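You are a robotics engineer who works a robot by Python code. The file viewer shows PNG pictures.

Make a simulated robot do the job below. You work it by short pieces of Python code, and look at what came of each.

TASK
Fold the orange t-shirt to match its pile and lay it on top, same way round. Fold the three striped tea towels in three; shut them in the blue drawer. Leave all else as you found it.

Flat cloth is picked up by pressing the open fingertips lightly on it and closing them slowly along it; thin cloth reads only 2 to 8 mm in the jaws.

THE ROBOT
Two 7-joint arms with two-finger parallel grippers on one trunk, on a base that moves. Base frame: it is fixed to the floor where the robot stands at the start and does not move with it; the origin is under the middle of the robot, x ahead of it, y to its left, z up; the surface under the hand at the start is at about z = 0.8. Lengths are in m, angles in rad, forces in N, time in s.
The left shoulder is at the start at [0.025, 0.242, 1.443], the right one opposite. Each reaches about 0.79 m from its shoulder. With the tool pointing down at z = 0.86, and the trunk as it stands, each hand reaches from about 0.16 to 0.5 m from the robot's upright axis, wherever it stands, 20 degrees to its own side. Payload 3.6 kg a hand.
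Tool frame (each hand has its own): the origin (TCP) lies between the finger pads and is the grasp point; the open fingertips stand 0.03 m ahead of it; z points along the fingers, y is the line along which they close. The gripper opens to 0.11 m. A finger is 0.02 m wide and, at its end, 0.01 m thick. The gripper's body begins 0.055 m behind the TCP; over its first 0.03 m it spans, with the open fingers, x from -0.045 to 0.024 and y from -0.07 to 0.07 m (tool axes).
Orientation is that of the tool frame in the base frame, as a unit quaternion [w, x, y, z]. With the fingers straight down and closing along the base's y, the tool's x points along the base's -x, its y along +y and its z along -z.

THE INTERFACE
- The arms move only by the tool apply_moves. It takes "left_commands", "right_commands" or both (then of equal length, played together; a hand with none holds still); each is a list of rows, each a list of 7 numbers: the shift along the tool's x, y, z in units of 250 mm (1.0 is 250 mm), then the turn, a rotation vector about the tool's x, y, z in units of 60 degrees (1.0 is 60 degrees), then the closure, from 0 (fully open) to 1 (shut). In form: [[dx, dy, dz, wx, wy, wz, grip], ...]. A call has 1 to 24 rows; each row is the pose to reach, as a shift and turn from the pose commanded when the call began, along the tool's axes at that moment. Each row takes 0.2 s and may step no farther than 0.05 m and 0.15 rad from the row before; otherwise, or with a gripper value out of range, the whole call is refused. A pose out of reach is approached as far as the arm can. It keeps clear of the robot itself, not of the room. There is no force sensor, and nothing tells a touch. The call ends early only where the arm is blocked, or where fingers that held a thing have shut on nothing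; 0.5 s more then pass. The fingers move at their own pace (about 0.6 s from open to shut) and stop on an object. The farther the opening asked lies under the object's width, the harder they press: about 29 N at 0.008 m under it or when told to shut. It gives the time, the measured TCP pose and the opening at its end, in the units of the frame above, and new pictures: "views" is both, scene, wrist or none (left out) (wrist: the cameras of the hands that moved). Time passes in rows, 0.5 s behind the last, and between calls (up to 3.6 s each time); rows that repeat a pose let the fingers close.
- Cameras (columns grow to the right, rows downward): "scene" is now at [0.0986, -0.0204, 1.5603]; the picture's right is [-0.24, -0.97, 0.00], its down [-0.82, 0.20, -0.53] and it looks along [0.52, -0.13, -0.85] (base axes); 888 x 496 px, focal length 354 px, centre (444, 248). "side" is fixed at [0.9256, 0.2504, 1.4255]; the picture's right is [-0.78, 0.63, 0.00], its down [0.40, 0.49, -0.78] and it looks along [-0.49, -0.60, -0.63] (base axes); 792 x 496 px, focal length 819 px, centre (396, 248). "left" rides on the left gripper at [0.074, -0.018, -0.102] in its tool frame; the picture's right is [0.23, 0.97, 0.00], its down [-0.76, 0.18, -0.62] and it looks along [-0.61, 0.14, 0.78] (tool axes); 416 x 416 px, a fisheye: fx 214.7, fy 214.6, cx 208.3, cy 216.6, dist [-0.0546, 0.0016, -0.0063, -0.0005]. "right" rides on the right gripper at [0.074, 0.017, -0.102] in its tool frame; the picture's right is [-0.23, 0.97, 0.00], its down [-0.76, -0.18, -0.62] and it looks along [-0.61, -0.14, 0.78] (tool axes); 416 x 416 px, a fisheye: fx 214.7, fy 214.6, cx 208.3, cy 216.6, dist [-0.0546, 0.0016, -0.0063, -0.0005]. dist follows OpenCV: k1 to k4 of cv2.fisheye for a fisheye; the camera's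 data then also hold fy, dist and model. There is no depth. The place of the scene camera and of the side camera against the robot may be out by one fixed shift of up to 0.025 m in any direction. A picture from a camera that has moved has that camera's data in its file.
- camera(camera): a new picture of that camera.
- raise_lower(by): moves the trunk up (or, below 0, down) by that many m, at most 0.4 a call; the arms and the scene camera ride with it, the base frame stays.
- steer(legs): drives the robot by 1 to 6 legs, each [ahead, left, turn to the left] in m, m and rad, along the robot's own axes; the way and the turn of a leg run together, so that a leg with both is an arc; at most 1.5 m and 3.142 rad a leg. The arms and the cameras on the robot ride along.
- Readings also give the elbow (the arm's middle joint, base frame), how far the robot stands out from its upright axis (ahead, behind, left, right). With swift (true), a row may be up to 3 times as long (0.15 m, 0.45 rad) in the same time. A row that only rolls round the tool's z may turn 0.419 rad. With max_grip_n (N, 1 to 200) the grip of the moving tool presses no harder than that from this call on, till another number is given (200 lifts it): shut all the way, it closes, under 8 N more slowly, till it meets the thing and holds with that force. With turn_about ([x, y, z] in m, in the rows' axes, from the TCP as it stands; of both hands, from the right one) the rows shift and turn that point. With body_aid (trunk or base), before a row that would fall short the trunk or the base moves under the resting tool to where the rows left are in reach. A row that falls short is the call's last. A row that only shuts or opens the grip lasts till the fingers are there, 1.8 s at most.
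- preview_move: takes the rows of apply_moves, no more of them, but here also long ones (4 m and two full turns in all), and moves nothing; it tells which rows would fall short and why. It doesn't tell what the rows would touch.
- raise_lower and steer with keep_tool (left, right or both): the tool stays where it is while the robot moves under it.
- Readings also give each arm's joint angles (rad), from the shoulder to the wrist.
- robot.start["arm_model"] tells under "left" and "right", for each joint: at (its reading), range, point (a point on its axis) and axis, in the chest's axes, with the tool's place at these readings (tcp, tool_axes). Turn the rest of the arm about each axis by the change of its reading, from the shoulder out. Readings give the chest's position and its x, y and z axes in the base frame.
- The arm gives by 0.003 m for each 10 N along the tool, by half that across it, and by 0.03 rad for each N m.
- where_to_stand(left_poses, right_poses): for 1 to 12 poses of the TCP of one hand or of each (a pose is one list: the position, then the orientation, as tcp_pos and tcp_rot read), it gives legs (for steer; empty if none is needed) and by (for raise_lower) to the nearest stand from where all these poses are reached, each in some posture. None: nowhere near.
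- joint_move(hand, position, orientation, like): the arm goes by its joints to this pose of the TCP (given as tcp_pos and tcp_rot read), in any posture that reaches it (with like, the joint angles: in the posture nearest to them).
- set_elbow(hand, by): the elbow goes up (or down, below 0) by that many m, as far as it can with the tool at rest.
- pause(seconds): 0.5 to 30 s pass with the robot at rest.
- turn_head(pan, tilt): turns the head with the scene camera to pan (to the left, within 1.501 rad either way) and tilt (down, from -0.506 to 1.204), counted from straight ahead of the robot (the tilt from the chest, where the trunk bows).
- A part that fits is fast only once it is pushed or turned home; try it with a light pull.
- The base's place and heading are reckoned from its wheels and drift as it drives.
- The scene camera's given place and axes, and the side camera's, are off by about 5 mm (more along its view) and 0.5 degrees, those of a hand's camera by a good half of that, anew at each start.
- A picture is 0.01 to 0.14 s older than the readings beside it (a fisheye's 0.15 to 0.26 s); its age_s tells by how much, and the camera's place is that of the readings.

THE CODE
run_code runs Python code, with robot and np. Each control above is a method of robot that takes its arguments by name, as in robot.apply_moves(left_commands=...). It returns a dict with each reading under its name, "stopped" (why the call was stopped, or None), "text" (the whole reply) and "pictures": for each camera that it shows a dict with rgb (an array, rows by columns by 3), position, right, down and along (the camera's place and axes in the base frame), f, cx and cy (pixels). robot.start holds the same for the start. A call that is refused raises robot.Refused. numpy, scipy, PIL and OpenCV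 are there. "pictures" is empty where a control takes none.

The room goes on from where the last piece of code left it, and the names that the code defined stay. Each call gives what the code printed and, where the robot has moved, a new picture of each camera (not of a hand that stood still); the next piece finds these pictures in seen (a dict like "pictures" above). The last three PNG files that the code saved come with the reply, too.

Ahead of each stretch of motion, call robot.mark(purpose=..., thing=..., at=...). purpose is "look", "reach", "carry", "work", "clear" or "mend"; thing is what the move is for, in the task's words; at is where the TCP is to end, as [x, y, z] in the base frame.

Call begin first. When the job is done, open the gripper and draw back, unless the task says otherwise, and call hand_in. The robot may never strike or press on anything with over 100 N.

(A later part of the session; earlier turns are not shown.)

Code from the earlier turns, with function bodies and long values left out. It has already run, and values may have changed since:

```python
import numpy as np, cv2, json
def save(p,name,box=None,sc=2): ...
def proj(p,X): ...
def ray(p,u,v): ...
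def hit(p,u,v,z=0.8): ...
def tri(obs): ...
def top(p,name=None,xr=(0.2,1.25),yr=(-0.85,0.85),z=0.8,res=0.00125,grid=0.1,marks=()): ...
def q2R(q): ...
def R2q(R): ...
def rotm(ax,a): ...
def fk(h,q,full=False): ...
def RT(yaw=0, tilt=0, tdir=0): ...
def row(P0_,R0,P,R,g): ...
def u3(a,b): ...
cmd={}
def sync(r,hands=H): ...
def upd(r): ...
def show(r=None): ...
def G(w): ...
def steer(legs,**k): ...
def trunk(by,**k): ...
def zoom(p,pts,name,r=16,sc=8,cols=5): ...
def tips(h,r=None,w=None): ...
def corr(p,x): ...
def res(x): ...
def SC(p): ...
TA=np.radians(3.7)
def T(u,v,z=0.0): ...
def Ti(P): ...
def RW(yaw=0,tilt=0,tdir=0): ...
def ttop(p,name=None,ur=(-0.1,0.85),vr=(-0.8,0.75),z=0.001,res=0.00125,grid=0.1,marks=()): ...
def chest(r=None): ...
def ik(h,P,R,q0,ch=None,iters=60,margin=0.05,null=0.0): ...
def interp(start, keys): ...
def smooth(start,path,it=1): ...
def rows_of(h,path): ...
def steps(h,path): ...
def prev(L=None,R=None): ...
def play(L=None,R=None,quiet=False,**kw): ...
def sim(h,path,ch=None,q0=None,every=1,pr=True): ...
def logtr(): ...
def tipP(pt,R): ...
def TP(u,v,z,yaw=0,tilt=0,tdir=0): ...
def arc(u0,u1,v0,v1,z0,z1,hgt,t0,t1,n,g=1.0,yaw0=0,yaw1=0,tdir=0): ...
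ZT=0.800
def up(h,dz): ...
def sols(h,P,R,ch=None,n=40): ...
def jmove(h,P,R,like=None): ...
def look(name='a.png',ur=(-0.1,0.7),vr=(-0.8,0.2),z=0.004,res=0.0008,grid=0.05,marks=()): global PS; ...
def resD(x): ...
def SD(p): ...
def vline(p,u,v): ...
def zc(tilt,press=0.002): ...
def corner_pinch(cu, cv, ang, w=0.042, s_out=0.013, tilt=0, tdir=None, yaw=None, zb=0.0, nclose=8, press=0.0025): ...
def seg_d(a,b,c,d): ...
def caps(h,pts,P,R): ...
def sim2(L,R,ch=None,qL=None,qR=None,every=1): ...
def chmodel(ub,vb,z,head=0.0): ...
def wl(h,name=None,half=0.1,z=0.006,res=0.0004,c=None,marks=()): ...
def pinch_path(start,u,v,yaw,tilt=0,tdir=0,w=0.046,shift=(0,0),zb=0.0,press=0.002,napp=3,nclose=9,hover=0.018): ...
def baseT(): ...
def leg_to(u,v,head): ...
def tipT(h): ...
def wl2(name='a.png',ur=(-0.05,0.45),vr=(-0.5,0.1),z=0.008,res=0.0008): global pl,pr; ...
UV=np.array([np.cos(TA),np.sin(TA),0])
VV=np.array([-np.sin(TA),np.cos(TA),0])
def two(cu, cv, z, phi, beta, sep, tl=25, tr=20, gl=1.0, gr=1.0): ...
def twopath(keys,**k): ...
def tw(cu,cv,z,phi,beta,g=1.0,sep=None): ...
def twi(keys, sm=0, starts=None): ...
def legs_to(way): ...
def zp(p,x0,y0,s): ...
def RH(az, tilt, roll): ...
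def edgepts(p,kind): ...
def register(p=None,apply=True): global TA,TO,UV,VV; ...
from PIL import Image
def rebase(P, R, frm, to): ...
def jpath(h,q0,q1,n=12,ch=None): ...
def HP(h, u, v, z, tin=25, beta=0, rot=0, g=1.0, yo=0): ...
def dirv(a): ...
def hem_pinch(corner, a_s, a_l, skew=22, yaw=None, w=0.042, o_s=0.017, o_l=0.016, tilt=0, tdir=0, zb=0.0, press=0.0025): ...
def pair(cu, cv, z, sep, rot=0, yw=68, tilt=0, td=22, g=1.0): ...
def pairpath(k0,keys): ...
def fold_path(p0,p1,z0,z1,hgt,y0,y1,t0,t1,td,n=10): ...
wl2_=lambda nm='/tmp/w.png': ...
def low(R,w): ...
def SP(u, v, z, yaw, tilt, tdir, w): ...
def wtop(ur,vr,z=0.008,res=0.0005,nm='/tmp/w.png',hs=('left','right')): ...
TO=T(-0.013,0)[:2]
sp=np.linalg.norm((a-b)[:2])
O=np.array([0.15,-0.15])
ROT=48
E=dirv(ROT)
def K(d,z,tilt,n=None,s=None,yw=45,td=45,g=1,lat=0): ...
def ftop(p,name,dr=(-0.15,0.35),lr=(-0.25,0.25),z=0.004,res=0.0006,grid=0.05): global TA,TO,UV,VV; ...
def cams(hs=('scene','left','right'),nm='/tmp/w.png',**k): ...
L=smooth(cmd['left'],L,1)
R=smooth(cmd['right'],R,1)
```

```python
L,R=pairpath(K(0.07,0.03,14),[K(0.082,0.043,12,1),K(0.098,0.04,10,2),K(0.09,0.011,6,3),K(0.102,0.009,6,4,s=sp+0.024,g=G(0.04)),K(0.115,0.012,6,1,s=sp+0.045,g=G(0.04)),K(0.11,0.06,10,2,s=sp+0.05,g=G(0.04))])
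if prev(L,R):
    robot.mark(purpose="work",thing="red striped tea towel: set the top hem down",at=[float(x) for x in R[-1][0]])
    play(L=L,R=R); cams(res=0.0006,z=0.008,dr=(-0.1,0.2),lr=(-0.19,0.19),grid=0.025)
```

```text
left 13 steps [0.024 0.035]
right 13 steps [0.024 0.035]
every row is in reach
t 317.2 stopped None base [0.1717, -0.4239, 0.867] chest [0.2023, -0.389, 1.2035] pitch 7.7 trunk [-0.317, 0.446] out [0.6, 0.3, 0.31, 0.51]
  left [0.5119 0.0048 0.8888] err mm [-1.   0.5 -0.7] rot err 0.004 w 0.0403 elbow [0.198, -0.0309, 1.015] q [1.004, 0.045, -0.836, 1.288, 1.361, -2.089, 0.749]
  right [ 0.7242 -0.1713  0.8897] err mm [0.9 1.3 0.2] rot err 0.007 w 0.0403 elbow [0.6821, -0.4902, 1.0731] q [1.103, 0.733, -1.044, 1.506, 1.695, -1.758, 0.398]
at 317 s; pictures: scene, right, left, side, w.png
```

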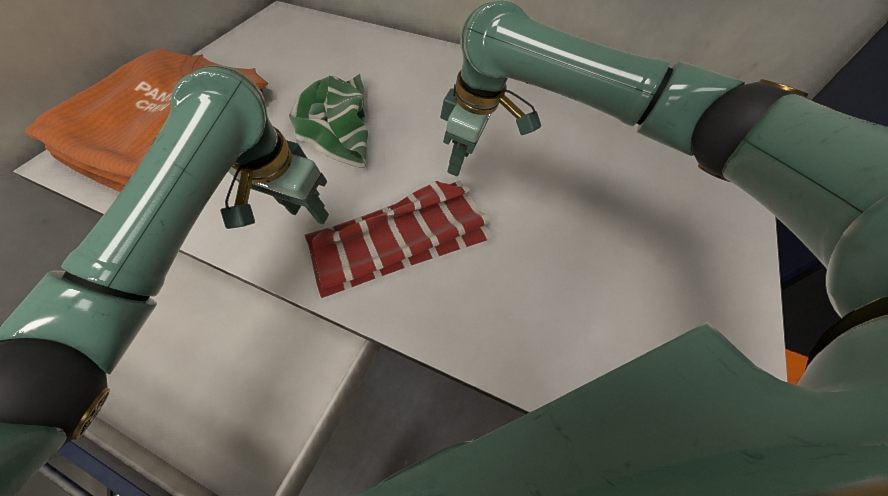

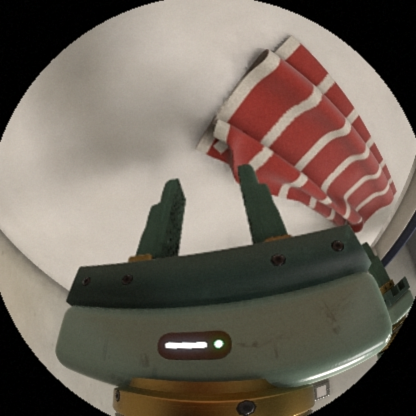

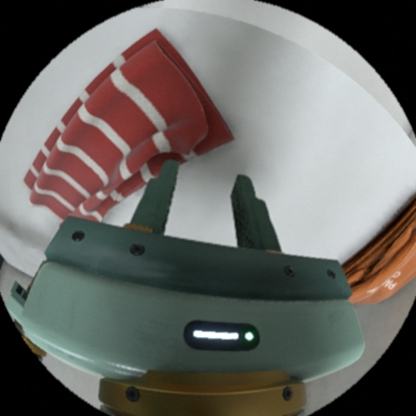

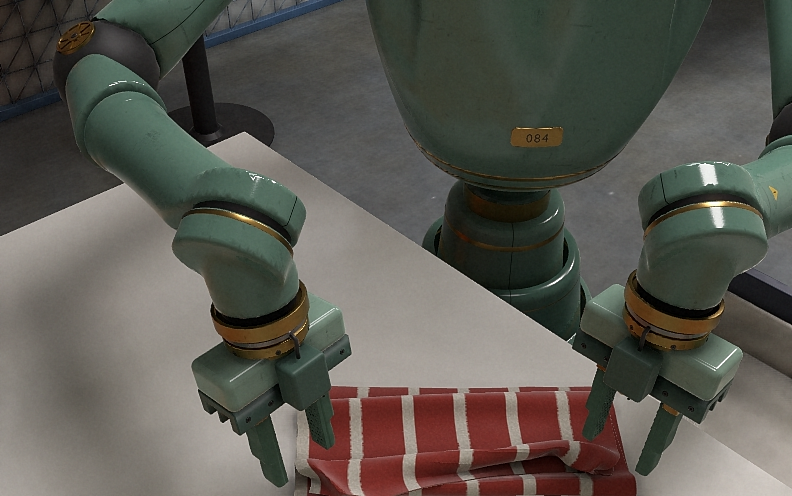

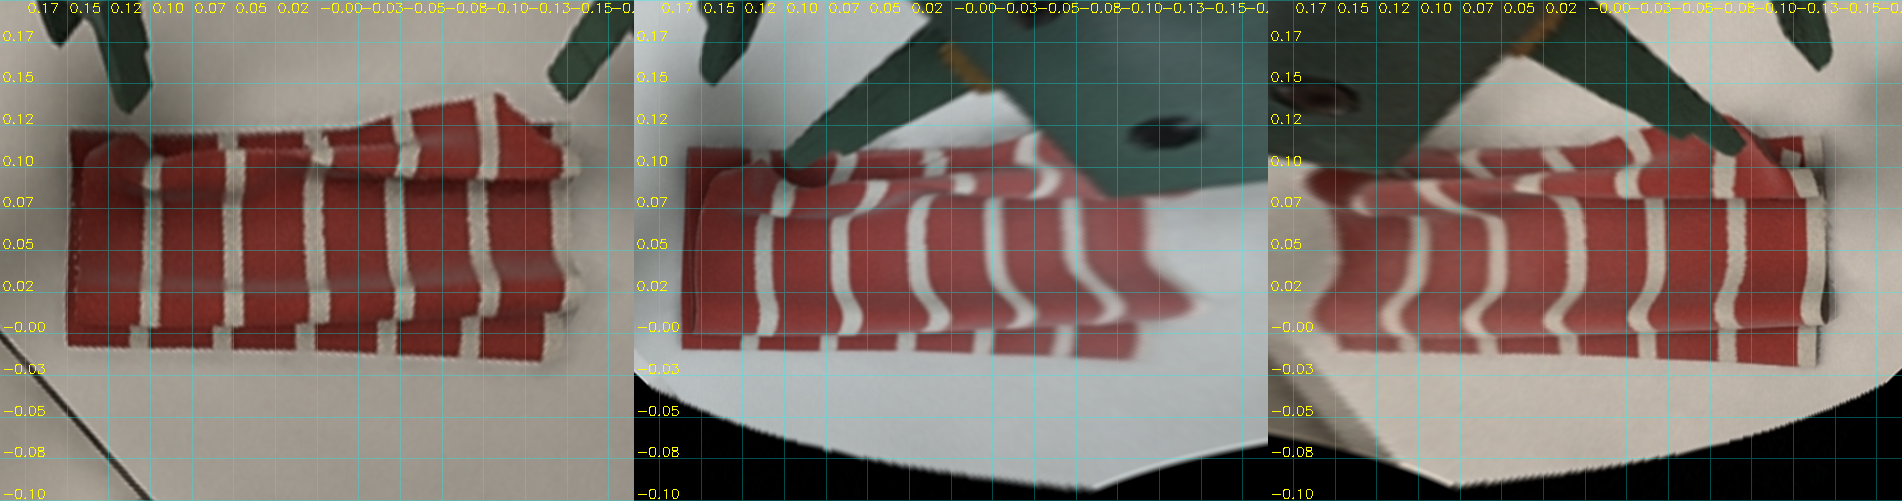

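```python
save(robot.camera(camera='side')['pictures']['side'],'/tmp/d.png',(270,360,670,496),4)
save(robot.camera(camera='scene')['pictures']['scene'],'/tmp/s.png',(280,160,520,310),6)
a=robot.camera(camera='left')['pictures']['left']['rgb'][20:240,10:260]; b=robot.camera(camera='right')['pictures']['right']['rgb'][20:240,160:410]
save(np.hstack([a,b]),'/tmp/w.png',None,3.6)
```

```text
at 317 s; pictures: d.png, s.png, w.png
```

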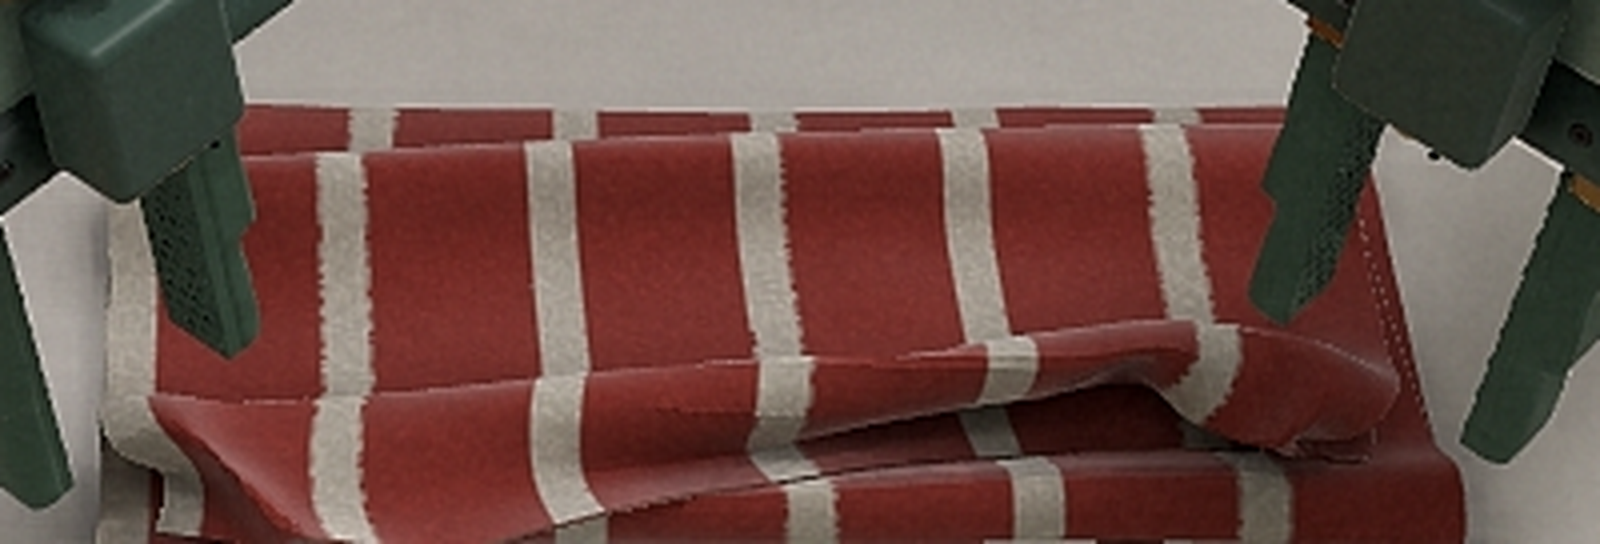

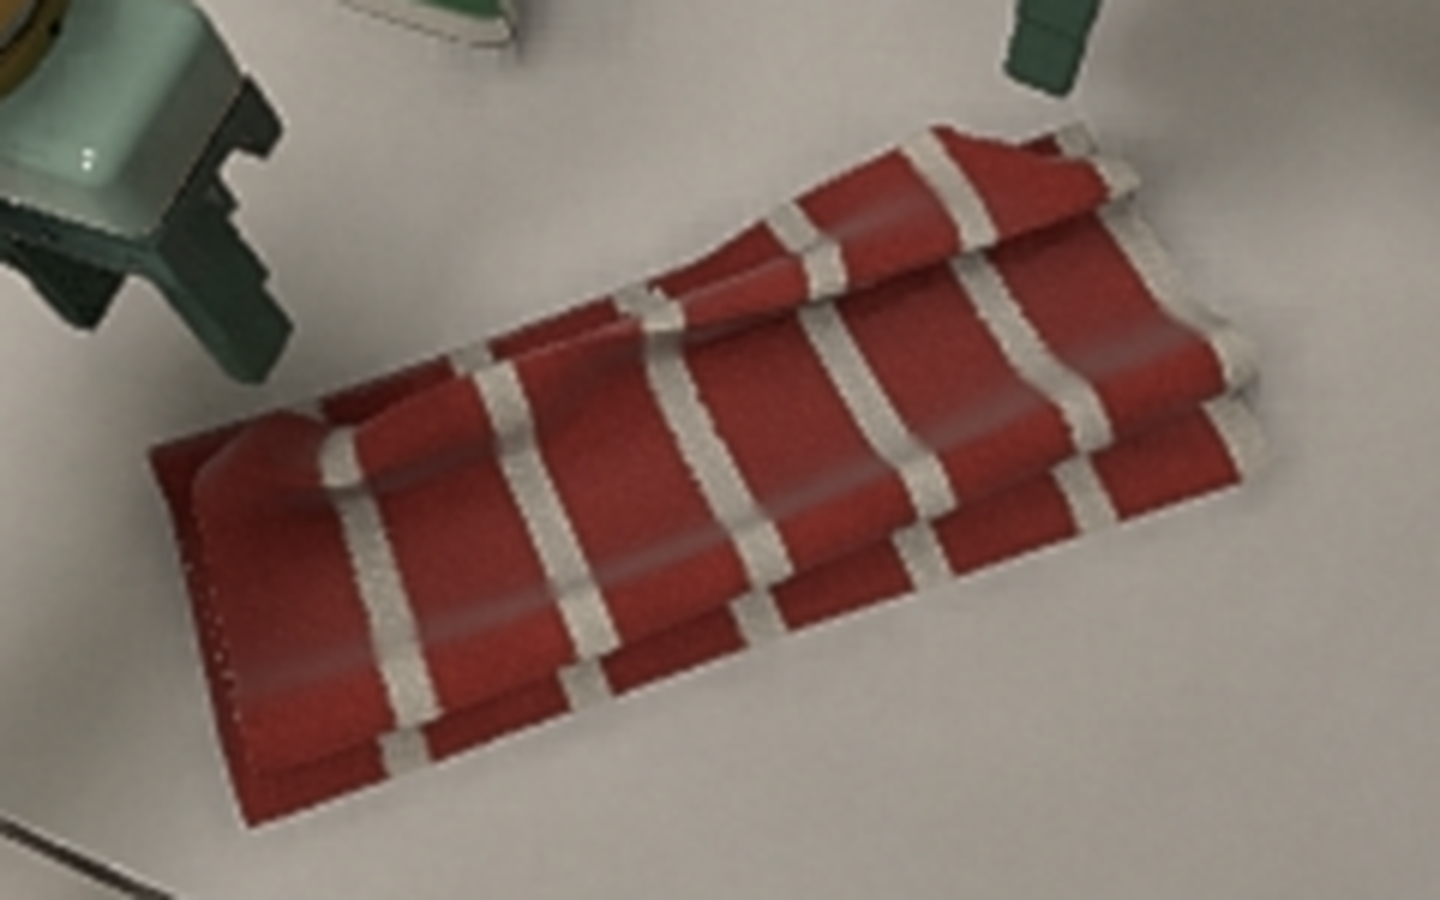

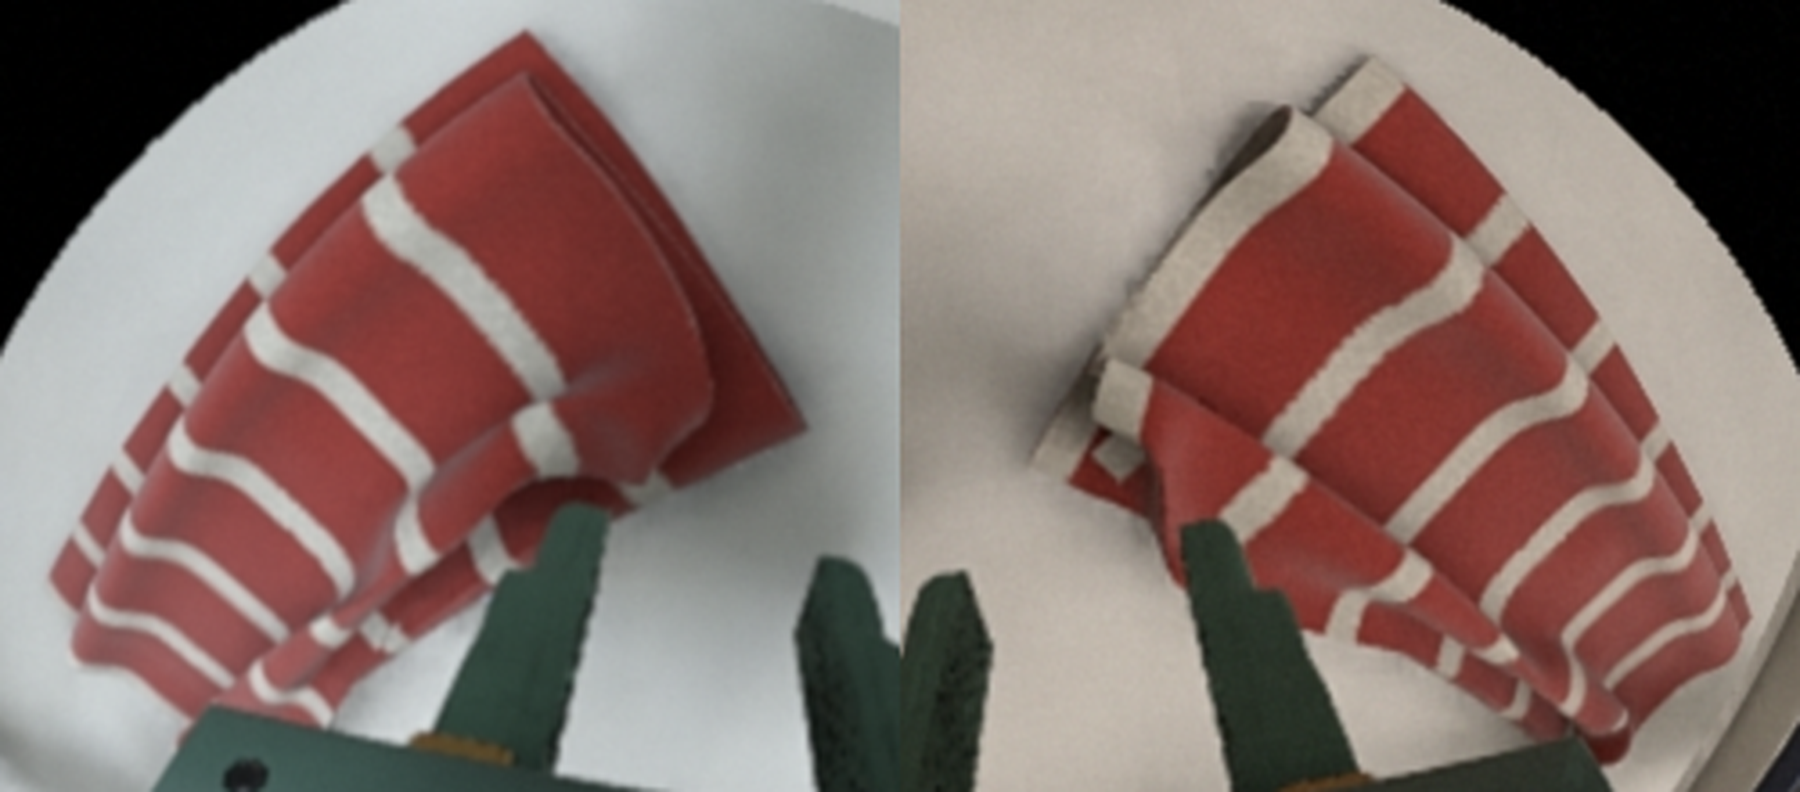

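```python
SD0=SD
def SD(p):
    q=dict(SD0(p)); c=hit(q,245.3,132.0,ZT); f=hit(q,582,348.5,ZT); a=np.arctan2(*(f-c)[1::-1])-np.pi/2
    Rz=rotm([0,0,1],TA-a); c1=T(0,-0.708)
    q['position']=c1+Rz@(np.array(q['position'])-c)
    for k in('right','down','along'): q[k]=Rz@np.array(q[k])
    return q
PD=SD(robot.camera(camera='side')['pictures']['side']); PS=SC(robot.camera(camera='scene')['pictures']['scene'])
pl=robot.camera(camera='left')['pictures']['left']; pr=robot.camera(camera='right')['pictures']['right']
def F(X): t=Ti(X); return np.array([(t[:2]-O)@E,(t[:2]-O)@dirv(ROT+90),t[2]])
fd=zp(PD,270,360,4); fs=zp(PS,280,160,6); fl=zp(pl,10,20,3.6); fr=lambda a,b:zp(pr,160,20,3.6)(a-900,b)
for nm,obs in [('crease1 left corner',[fd(1462,540),fl(805,428)]),('bottom hem stripe3',[fd(778,110),fl(255,258)]),('s1 ridge back',[fd(1218,325),fl(533,408)]),('s1 hem',[fd(1185,415),fl(558,475)]),('s2 ridge',[fd(1010,342),fl(408,515)]),('s5 ridge back',[fd(345,398),fr(1290,463)]),('white edge ridge back',[fd(130,405),fr(1128,368)]),('s4 ridge back',[fd(562,377),fr(1415,555)]),('s4 hem',[fd(578,515),fr(1342,640)]),('crease2 s5',[fd(342,155),fr(1468,250)]),('crease2 s1',[fd(1168,128),fl(378,185)])]:
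    X,e=tri(obs); print(nm,F(X).round(3),np.round(e,4))
for nm,obs in [('s1 ridge',[fs(338,432),fd(1215,345)]),('s5 ridge back',[fs(985,235),fd(345,398)]),('s4 hem',[fs(780,208),fd(578,515)]),('bottom hem stripe3',[fs(768,638),fd(778,110)])]:
    X,e=tri(obs); print('scene',nm,F(X).round(3),np.round(e,4))
```

```text
crease1 left corner [0.113 0.154 0.002] [0.0026 0.0026]
bottom hem stripe3 [-0.037  0.025 -0.043] [0.016 0.016]
s1 ridge back [0.067 0.107 0.018] [0.0031 0.0031]
s1 hem [0.087 0.096 0.012] [0.0035 0.0035]
s2 ridge [0.071 0.058 0.018] [0.0032 0.0032]
s5 ridge back [ 0.079 -0.094  0.021] [0.0015 0.0015]
white edge ridge back [ 0.08  -0.141  0.021] [0.0019 0.0019]
s4 ridge back [ 0.078 -0.046  0.024] [0.0007 0.0007]
s4 hem [ 0.113 -0.043  0.024] [0.0019 0.0019]
crease2 s5 [ 0.006 -0.095  0.018] [0.0015 0.0015]
crease2 s1 [-0.003  0.109  0.005] [0.0023 0.0023]
scene s1 ridge [0.084 0.096 0.036] [0.0015 0.0015]
scene s5 ridge back [ 0.083 -0.097  0.026] [0.002 0.002]
scene s4 hem [ 0.116 -0.045  0.027] [0.001 0.001]
scene bottom hem stripe3 [-0.01   0.009  0.01 ] [0.0021 0.0021]
at 317 s; pictures: none, as the robot has not moved
```

```python
def FP(h,d,lat,z,tin=10,beta=0,g=1.0,yo=0):
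    c=O+d*E+lat*dirv(ROT+90); return HP(h,c[0],c[1],z,tin,beta,ROT,g,yo)
Lh=interp(cmd['left'],[(*FP('left',0.092,0.122,0.045,g=G(0.052)),6),(*FP('left',0.090,0.122,0.017,g=G(0.052)),2),(*FP('left',0.086,0.122,0.017),5),(None,None,None,1)])
Rh_=interp(cmd['right'],[(*FP('right',0.098,-0.122,0.045,g=G(0.056)),6),(*FP('right',0.097,-0.122,0.016,g=G(0.056)),2),(*FP('right',0.092,-0.122,0.016),5),(None,None,None,1)])
if prev(Lh,Rh_):
    robot.mark(purpose="mend",thing="red striped tea towel: top layer",at=[float(x) for x in Rh_[-1][0]])
    play(L=Lh,R=Rh_); wl2_()
```

```text
left 14 steps [0.014 0.131]
right 14 steps [0.015 0.131]
every row is in reach
t 321.2 stopped None base [0.1717, -0.4239, 0.867] chest [0.2021, -0.3893, 1.2035] pitch 7.6 trunk [-0.317, 0.446] out [0.59, 0.3, 0.31, 0.49]
  left [ 0.5067 -0.0175  0.8465] err mm [-1.   0.3 -0. ] rot err 0.008 w 0.0026 elbow [0.1959, -0.0371, 1.0082] q [0.977, 0.038, -0.883, 1.185, 1.419, -1.983, -0.106]
  right [ 0.7071 -0.1765  0.8457] err mm [0.9 0.5 0.2] rot err 0.001 w 0.0026 elbow [0.6688, -0.4799, 1.0501] q [1.028, 0.667, -1.012, 1.382, 1.744, -1.77, -0.464]
at 321 s; pictures: scene, right, left, side, w.png
```

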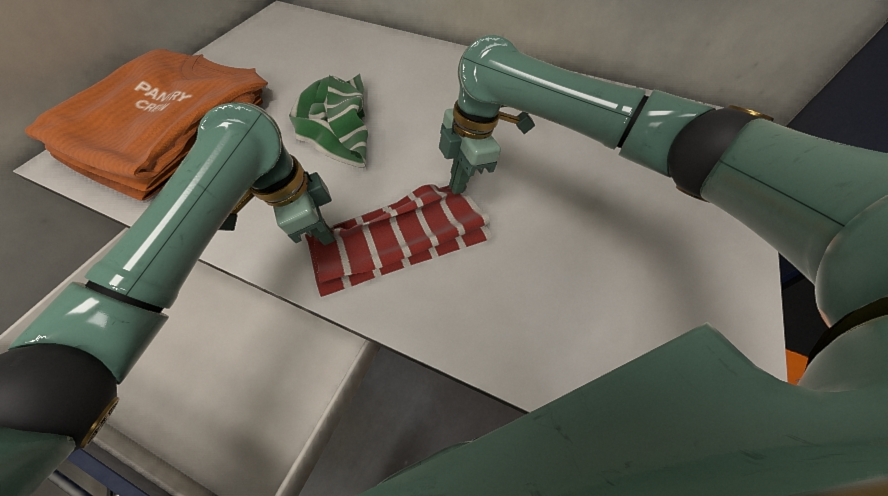

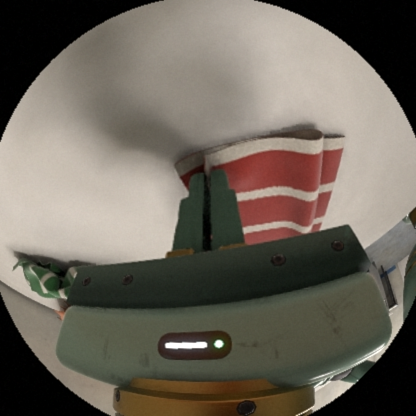

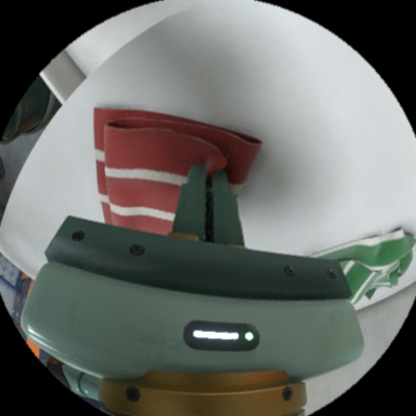

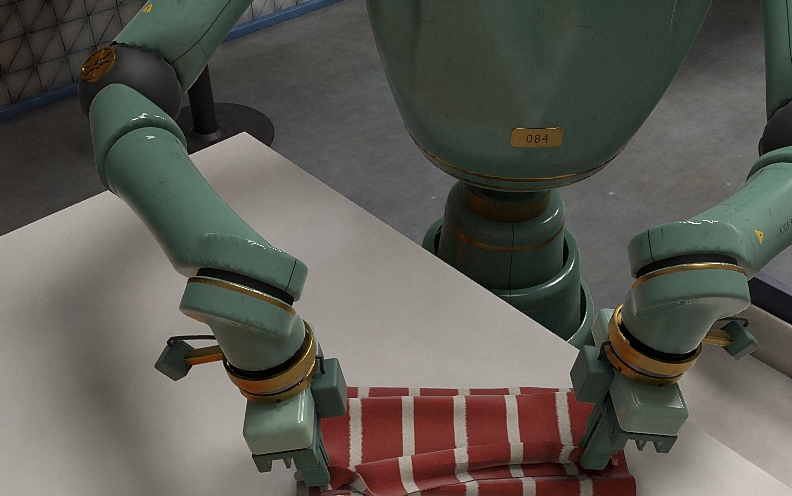

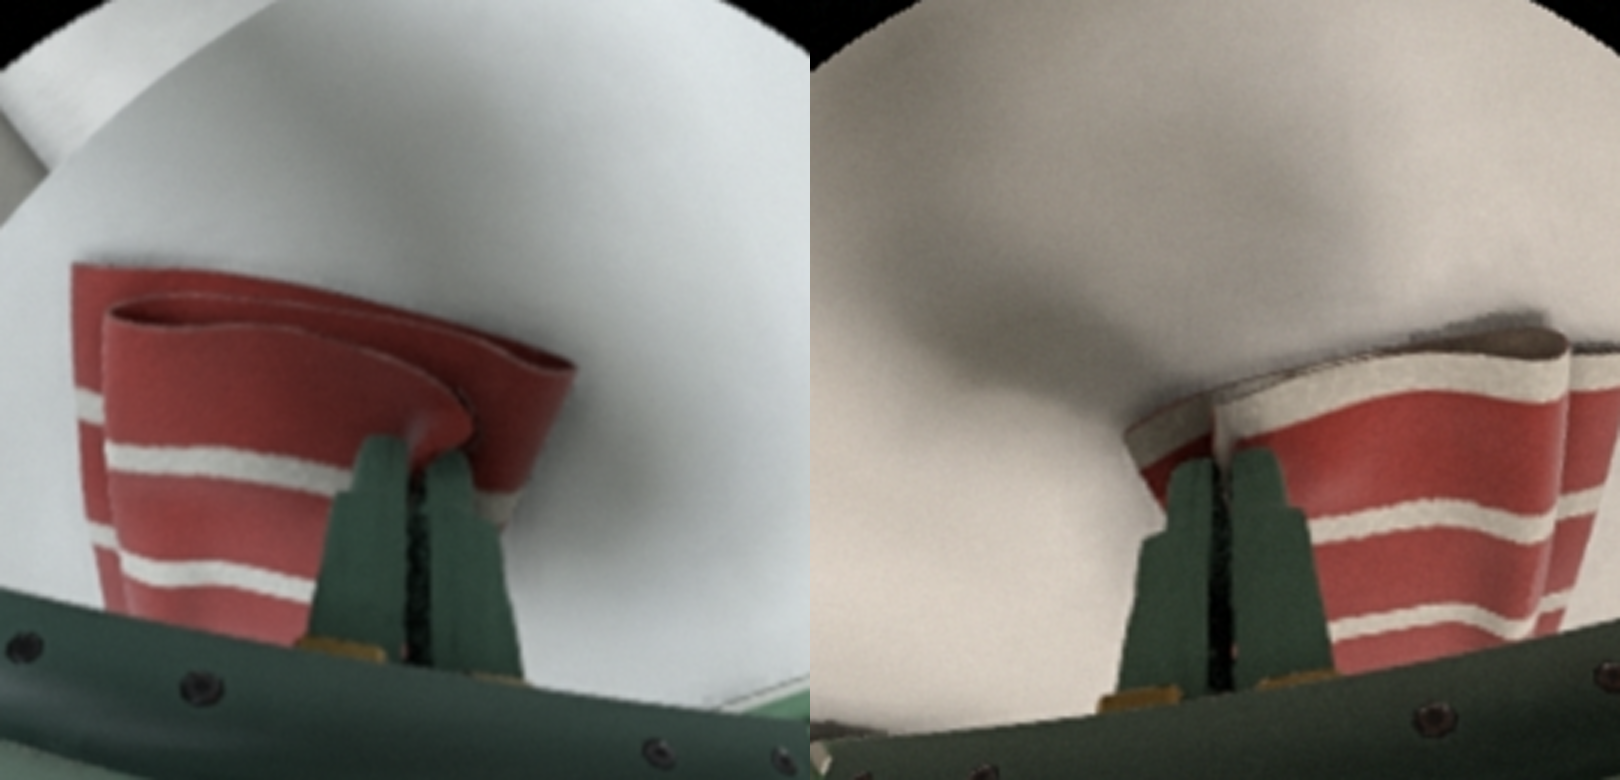

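```python
def both(keys,lat=0.124,tin=10,st=None):
    L=[];R=[]; sl,sr=st or (cmd['left'],cmd['right'])
    L=interp(sl,[(*FP('left',k[0],lat,k[1],tin,k[2],k[4] if len(k)>4 else 1.0),k[3]) for k in keys]); R=interp(sr,[(*FP('right',k[0],-lat,k[1],tin,k[2],k[4] if len(k)>4 else 1.0),k[3]) for k in keys])
    return smooth(sl,L,1),smooth(sr,R,1)
L,R=both([(0.075,0.06,5,2),(0.02,0.098,10,3),(-0.035,0.09,12,2),(-0.068,0.058,15,2),(-0.04,0.07,28,2),(0.0,0.07,40,2),(0.018,0.066,45,1)])
if prev(L,R):
    robot.mark(purpose="mend",thing="red striped tea towel: lay the top third again",at=[float(x) for x in R[-1][0]])
    play(L=L,R=R); cams(res=0.0006,z=0.008,dr=(-0.1,0.2),lr=(-0.19,0.19),grid=0.025)
    save(robot.camera(camera='side')['pictures']['side'],'/tmp/d.png',(230,280,700,496),3.4)
```

```text
left 14 steps [0.026 0.111]
right 14 steps [0.026 0.111]
every row is in reach
t 324.4 stopped None base [0.1717, -0.4239, 0.867] chest [0.202, -0.3891, 1.2035] pitch 7.7 trunk [-0.317, 0.446] out [0.47, 0.3, 0.38, 0.59]
  left [ 0.4481 -0.0842  0.8871] err mm [-0.8  0.3  0.2] rot err 0.005 w 0.0026 elbow [0.0931, -0.0189, 0.9681] q [0.801, 0.349, -1.312, 2.053, 0.593, -1.843, 0.339]
  right [ 0.6465 -0.2504  0.8866] err mm [-0.2  0.5 -0.3] rot err 0.006 w 0.0026 elbow [0.6511, -0.6521, 1.061] q [0.48, 1.124, -0.902, 2.276, 0.576, -1.117, -0.103]
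at 325 s; pictures: scene, right, left, side, w.png, d.png
```

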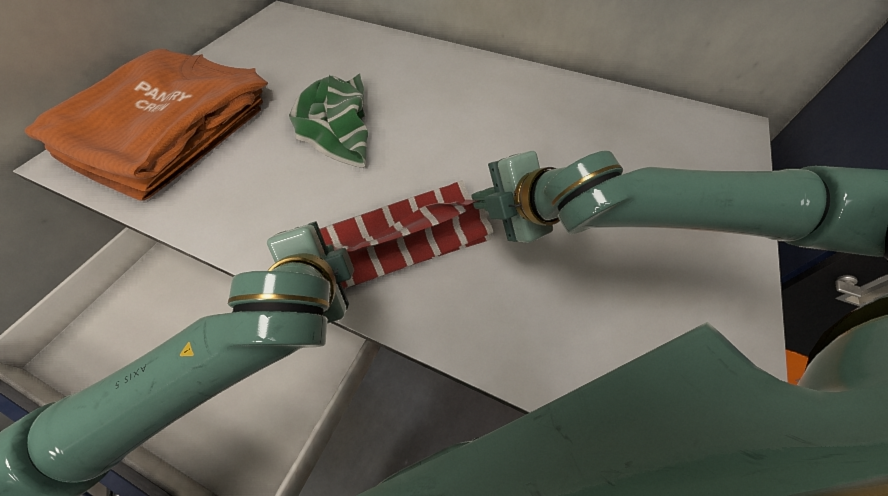

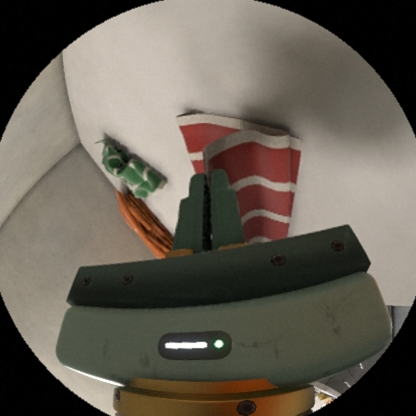

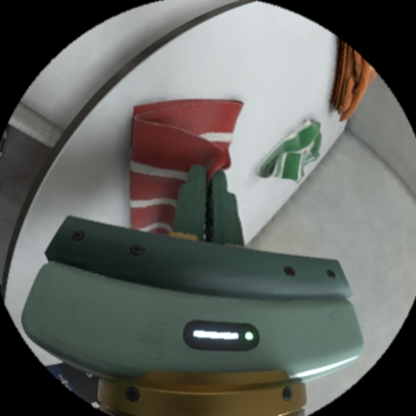

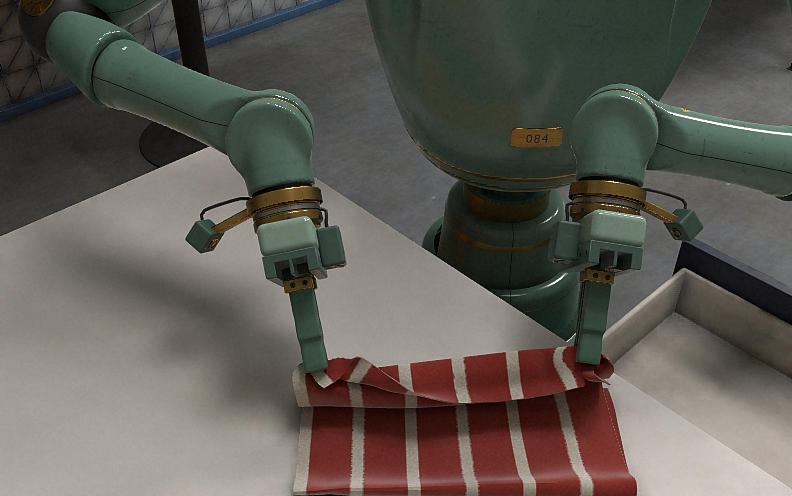

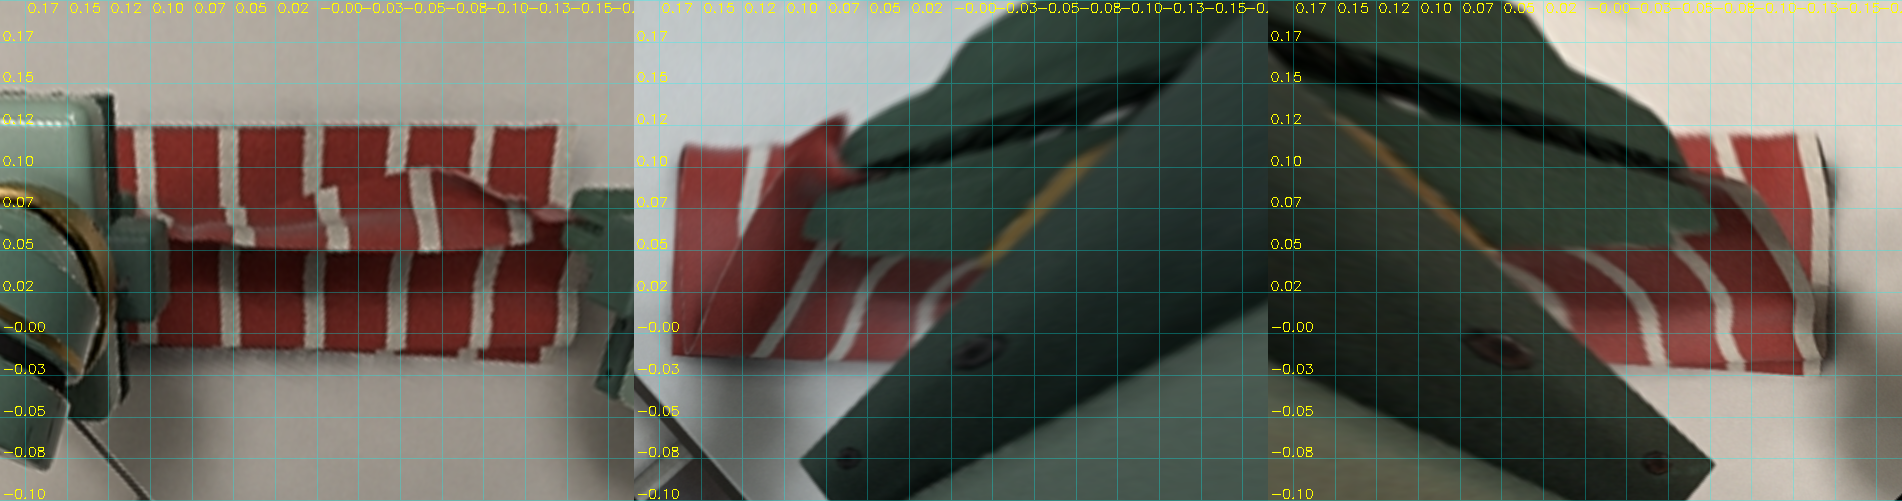

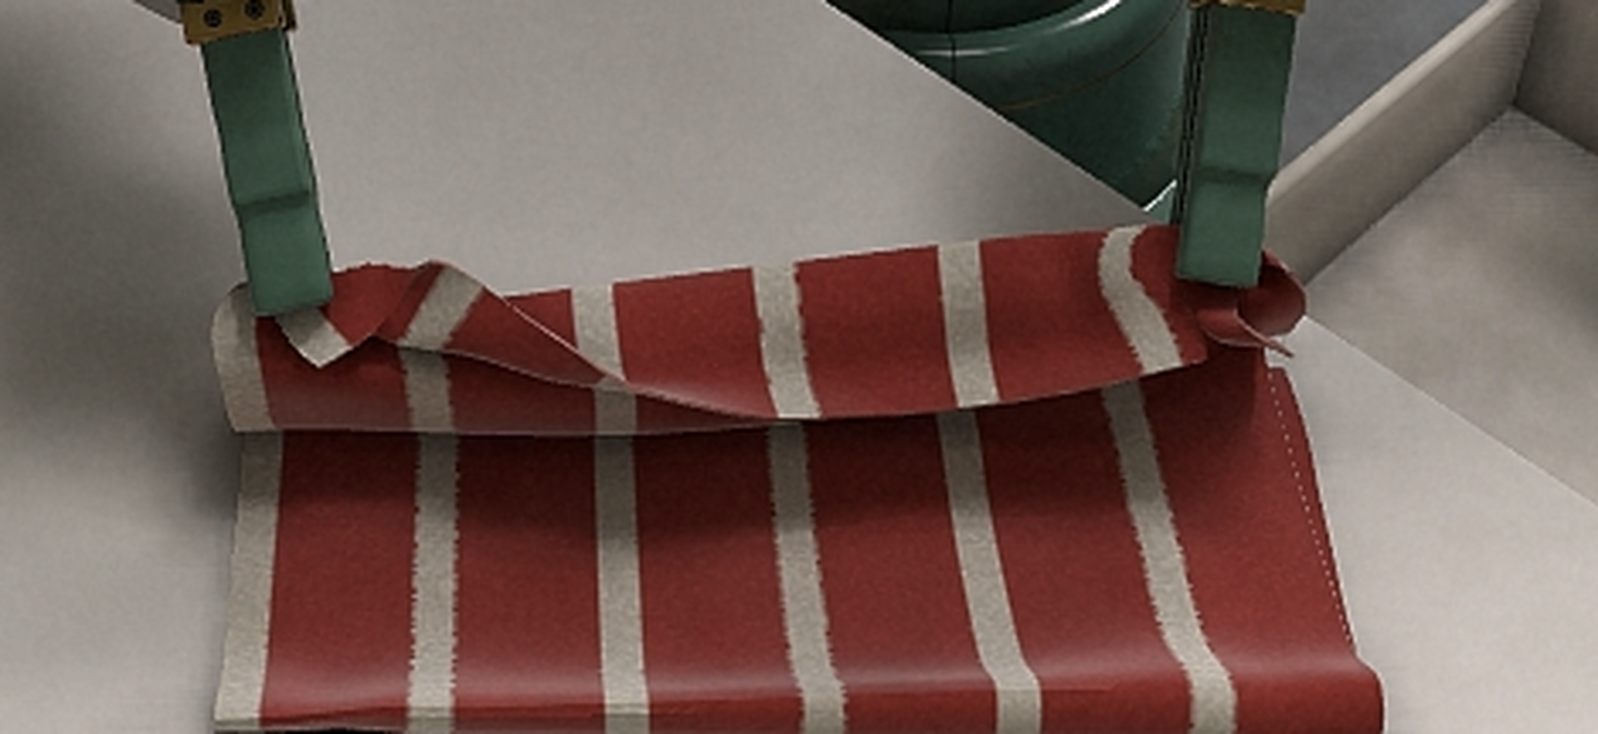

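```python
L,R=both([(0.038,0.064,15,4)])
L+=interp(L[-1],[(None,None,G(0.06),1),(*FP('left',0.035,0.13,0.10,10,15,G(0.06)),1)]); R+=interp(R[-1],[(None,None,G(0.06),1),(*FP('right',0.035,-0.13,0.10,10,15,G(0.06)),1)])
robot.mark(purpose="clear",thing="red striped tea towel",at=[float(x) for x in R[-1][0]])
play(L=L,R=R); cams(res=0.0006,z=0.008,dr=(-0.1,0.2),lr=(-0.19,0.19),grid=0.025)
save(robot.camera(camera='side')['pictures']['side'],'/tmp/d.png',(230,280,700,496),3.4)
```

```text
t 327.5 stopped None base [0.1717, -0.4239, 0.867] chest [0.2021, -0.3891, 1.2035] pitch 7.7 trunk [-0.317, 0.446] out [0.52, 0.3, 0.36, 0.57]
  left [ 0.4625 -0.0571  0.928 ] err mm [-1.3  0.4 -0.5] rot err 0.006 w 0.0601 elbow [0.1441, 0.0059, 1.0149] q [1.007, 0.267, -1.052, 1.829, 1.478, -2.114, 0.332]
  right [ 0.6715 -0.2313  0.9291] err mm [0.8 0.3 0.6] rot err 0.005 w 0.0594 elbow [0.687, -0.578, 1.087] q [0.965, 1.005, -0.962, 2.014, 1.635, -1.653, -0.227]
at 328 s; pictures: scene, right, left, side, w.png, d.png
```

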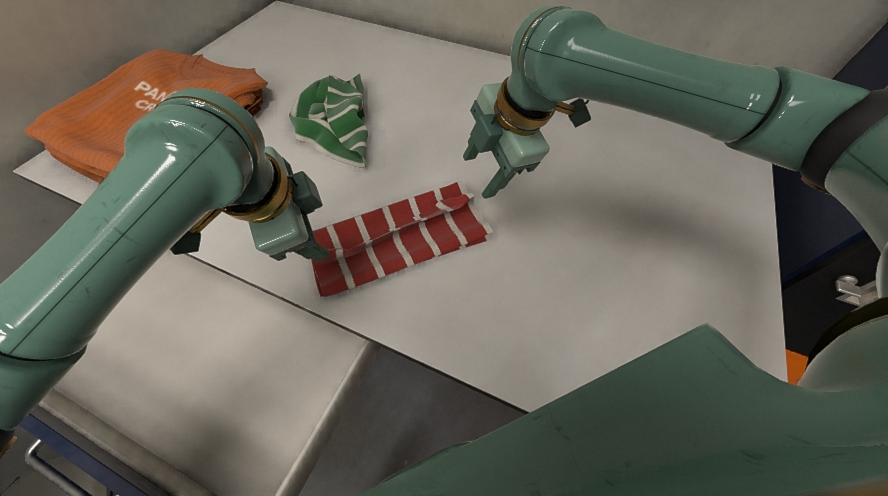

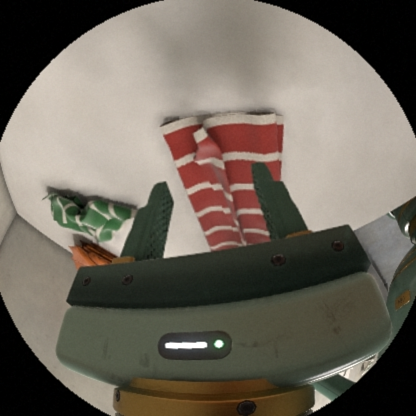

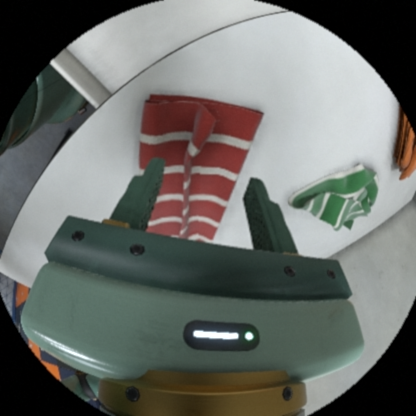

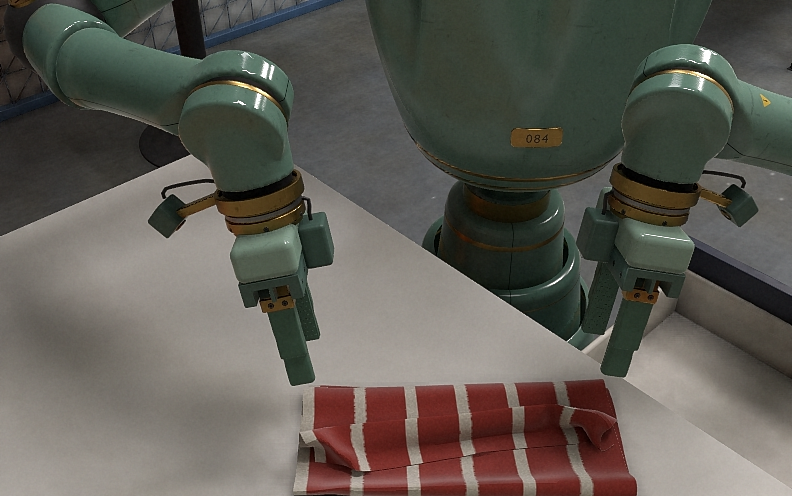

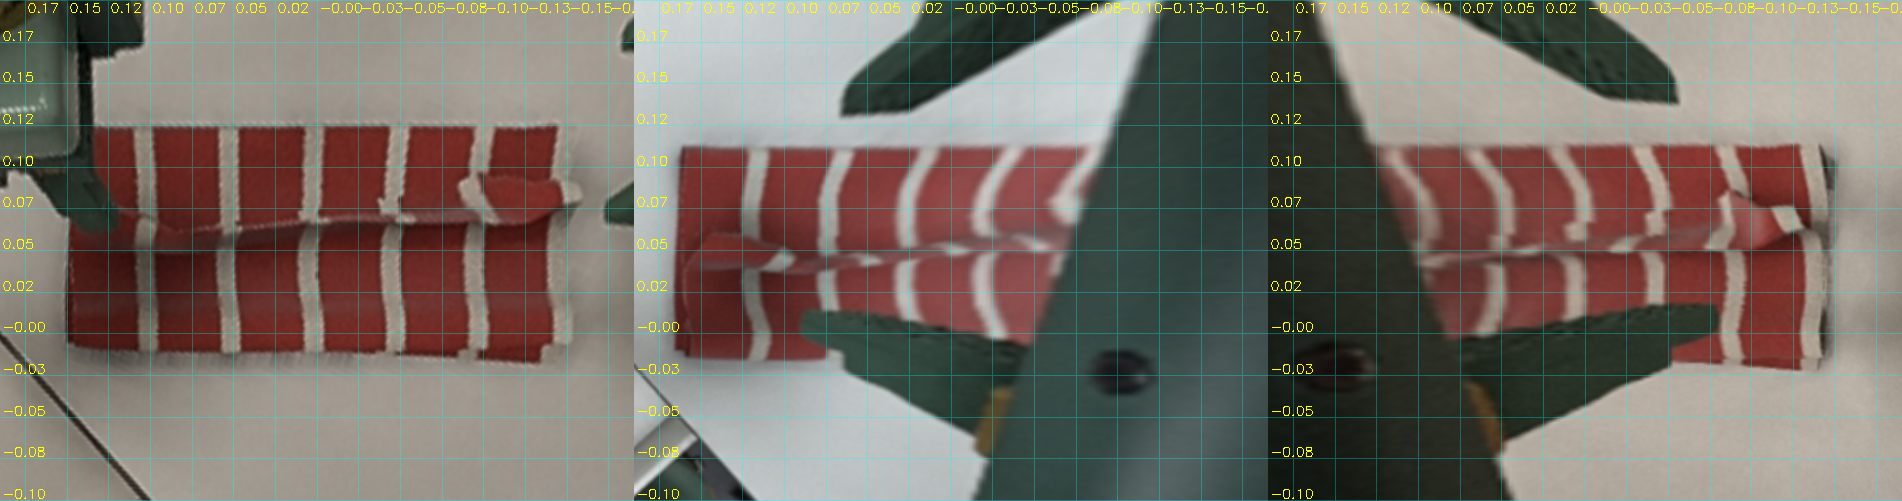

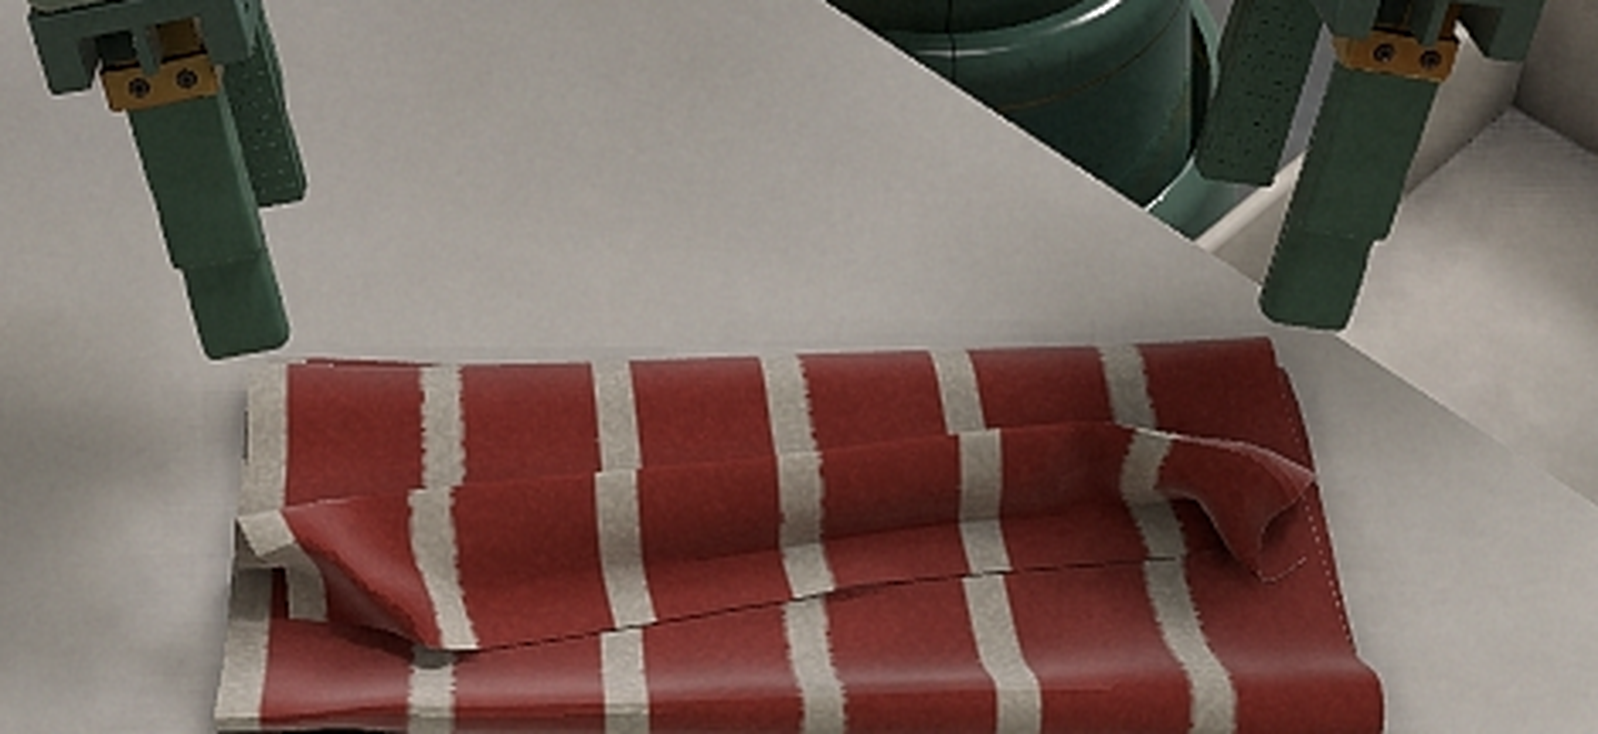

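```python
zl,zr=0.0042,0.0038
Lh=interp(cmd['left'],[(*FP('left',0.015,0.097,0.035,10,0,G(0.042)),3),(*FP('left',0.017,0.097,zl,10,0,G(0.042)),3),(None,None,None,1),(*FP('left',0.031,0.097,zl,10,0),8),(None,None,None,1)])
Rh_=interp(cmd['right'],[(*FP('right',0.016,-0.097,0.035,10,0,G(0.042)),3),(*FP('right',0.018,-0.097,zr,10,0,G(0.042)),3),(None,None,None,1),(*FP('right',0.032,-0.097,zr,10,0),8),(None,None,None,1)])
if prev(Lh,Rh_):
    robot.mark(purpose="reach",thing="folded red striped tea towel",at=[float(x) for x in Rh_[-1][0]])
    play(L=Lh,R=Rh_); wl2_()
    save(robot.camera(camera='side')['pictures']['side'],'/tmp/d.png',(230,280,700,496),3.4)
```

```text
left 16 steps [0.024 0.087]
right 16 steps [0.024 0.087]
every row is in reach
t 331.4 stopped None base [0.1717, -0.4239, 0.867] chest [0.2013, -0.3897, 1.2035] pitch 7.6 trunk [-0.317, 0.446] out [0.53, 0.3, 0.32, 0.52]
  left [ 0.4908 -0.0767  0.8357] err mm [-0.6 -0.7  2. ] rot err 0.007 w 0.0059 elbow [0.1779, -0.033, 0.997] q [0.949, 0.103, -1.065, 1.389, 1.47, -1.932, 0.086]
  right [ 0.649  -0.2065  0.8345] err mm [0.5 0.3 1.2] rot err 0.004 w 0.0056 elbow [0.6698, -0.516, 1.0448] q [0.949, 0.766, -1.08, 1.663, 1.698, -1.705, -0.295]
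at 331 s; pictures: scene, right, left, side, w.png, d.png
```

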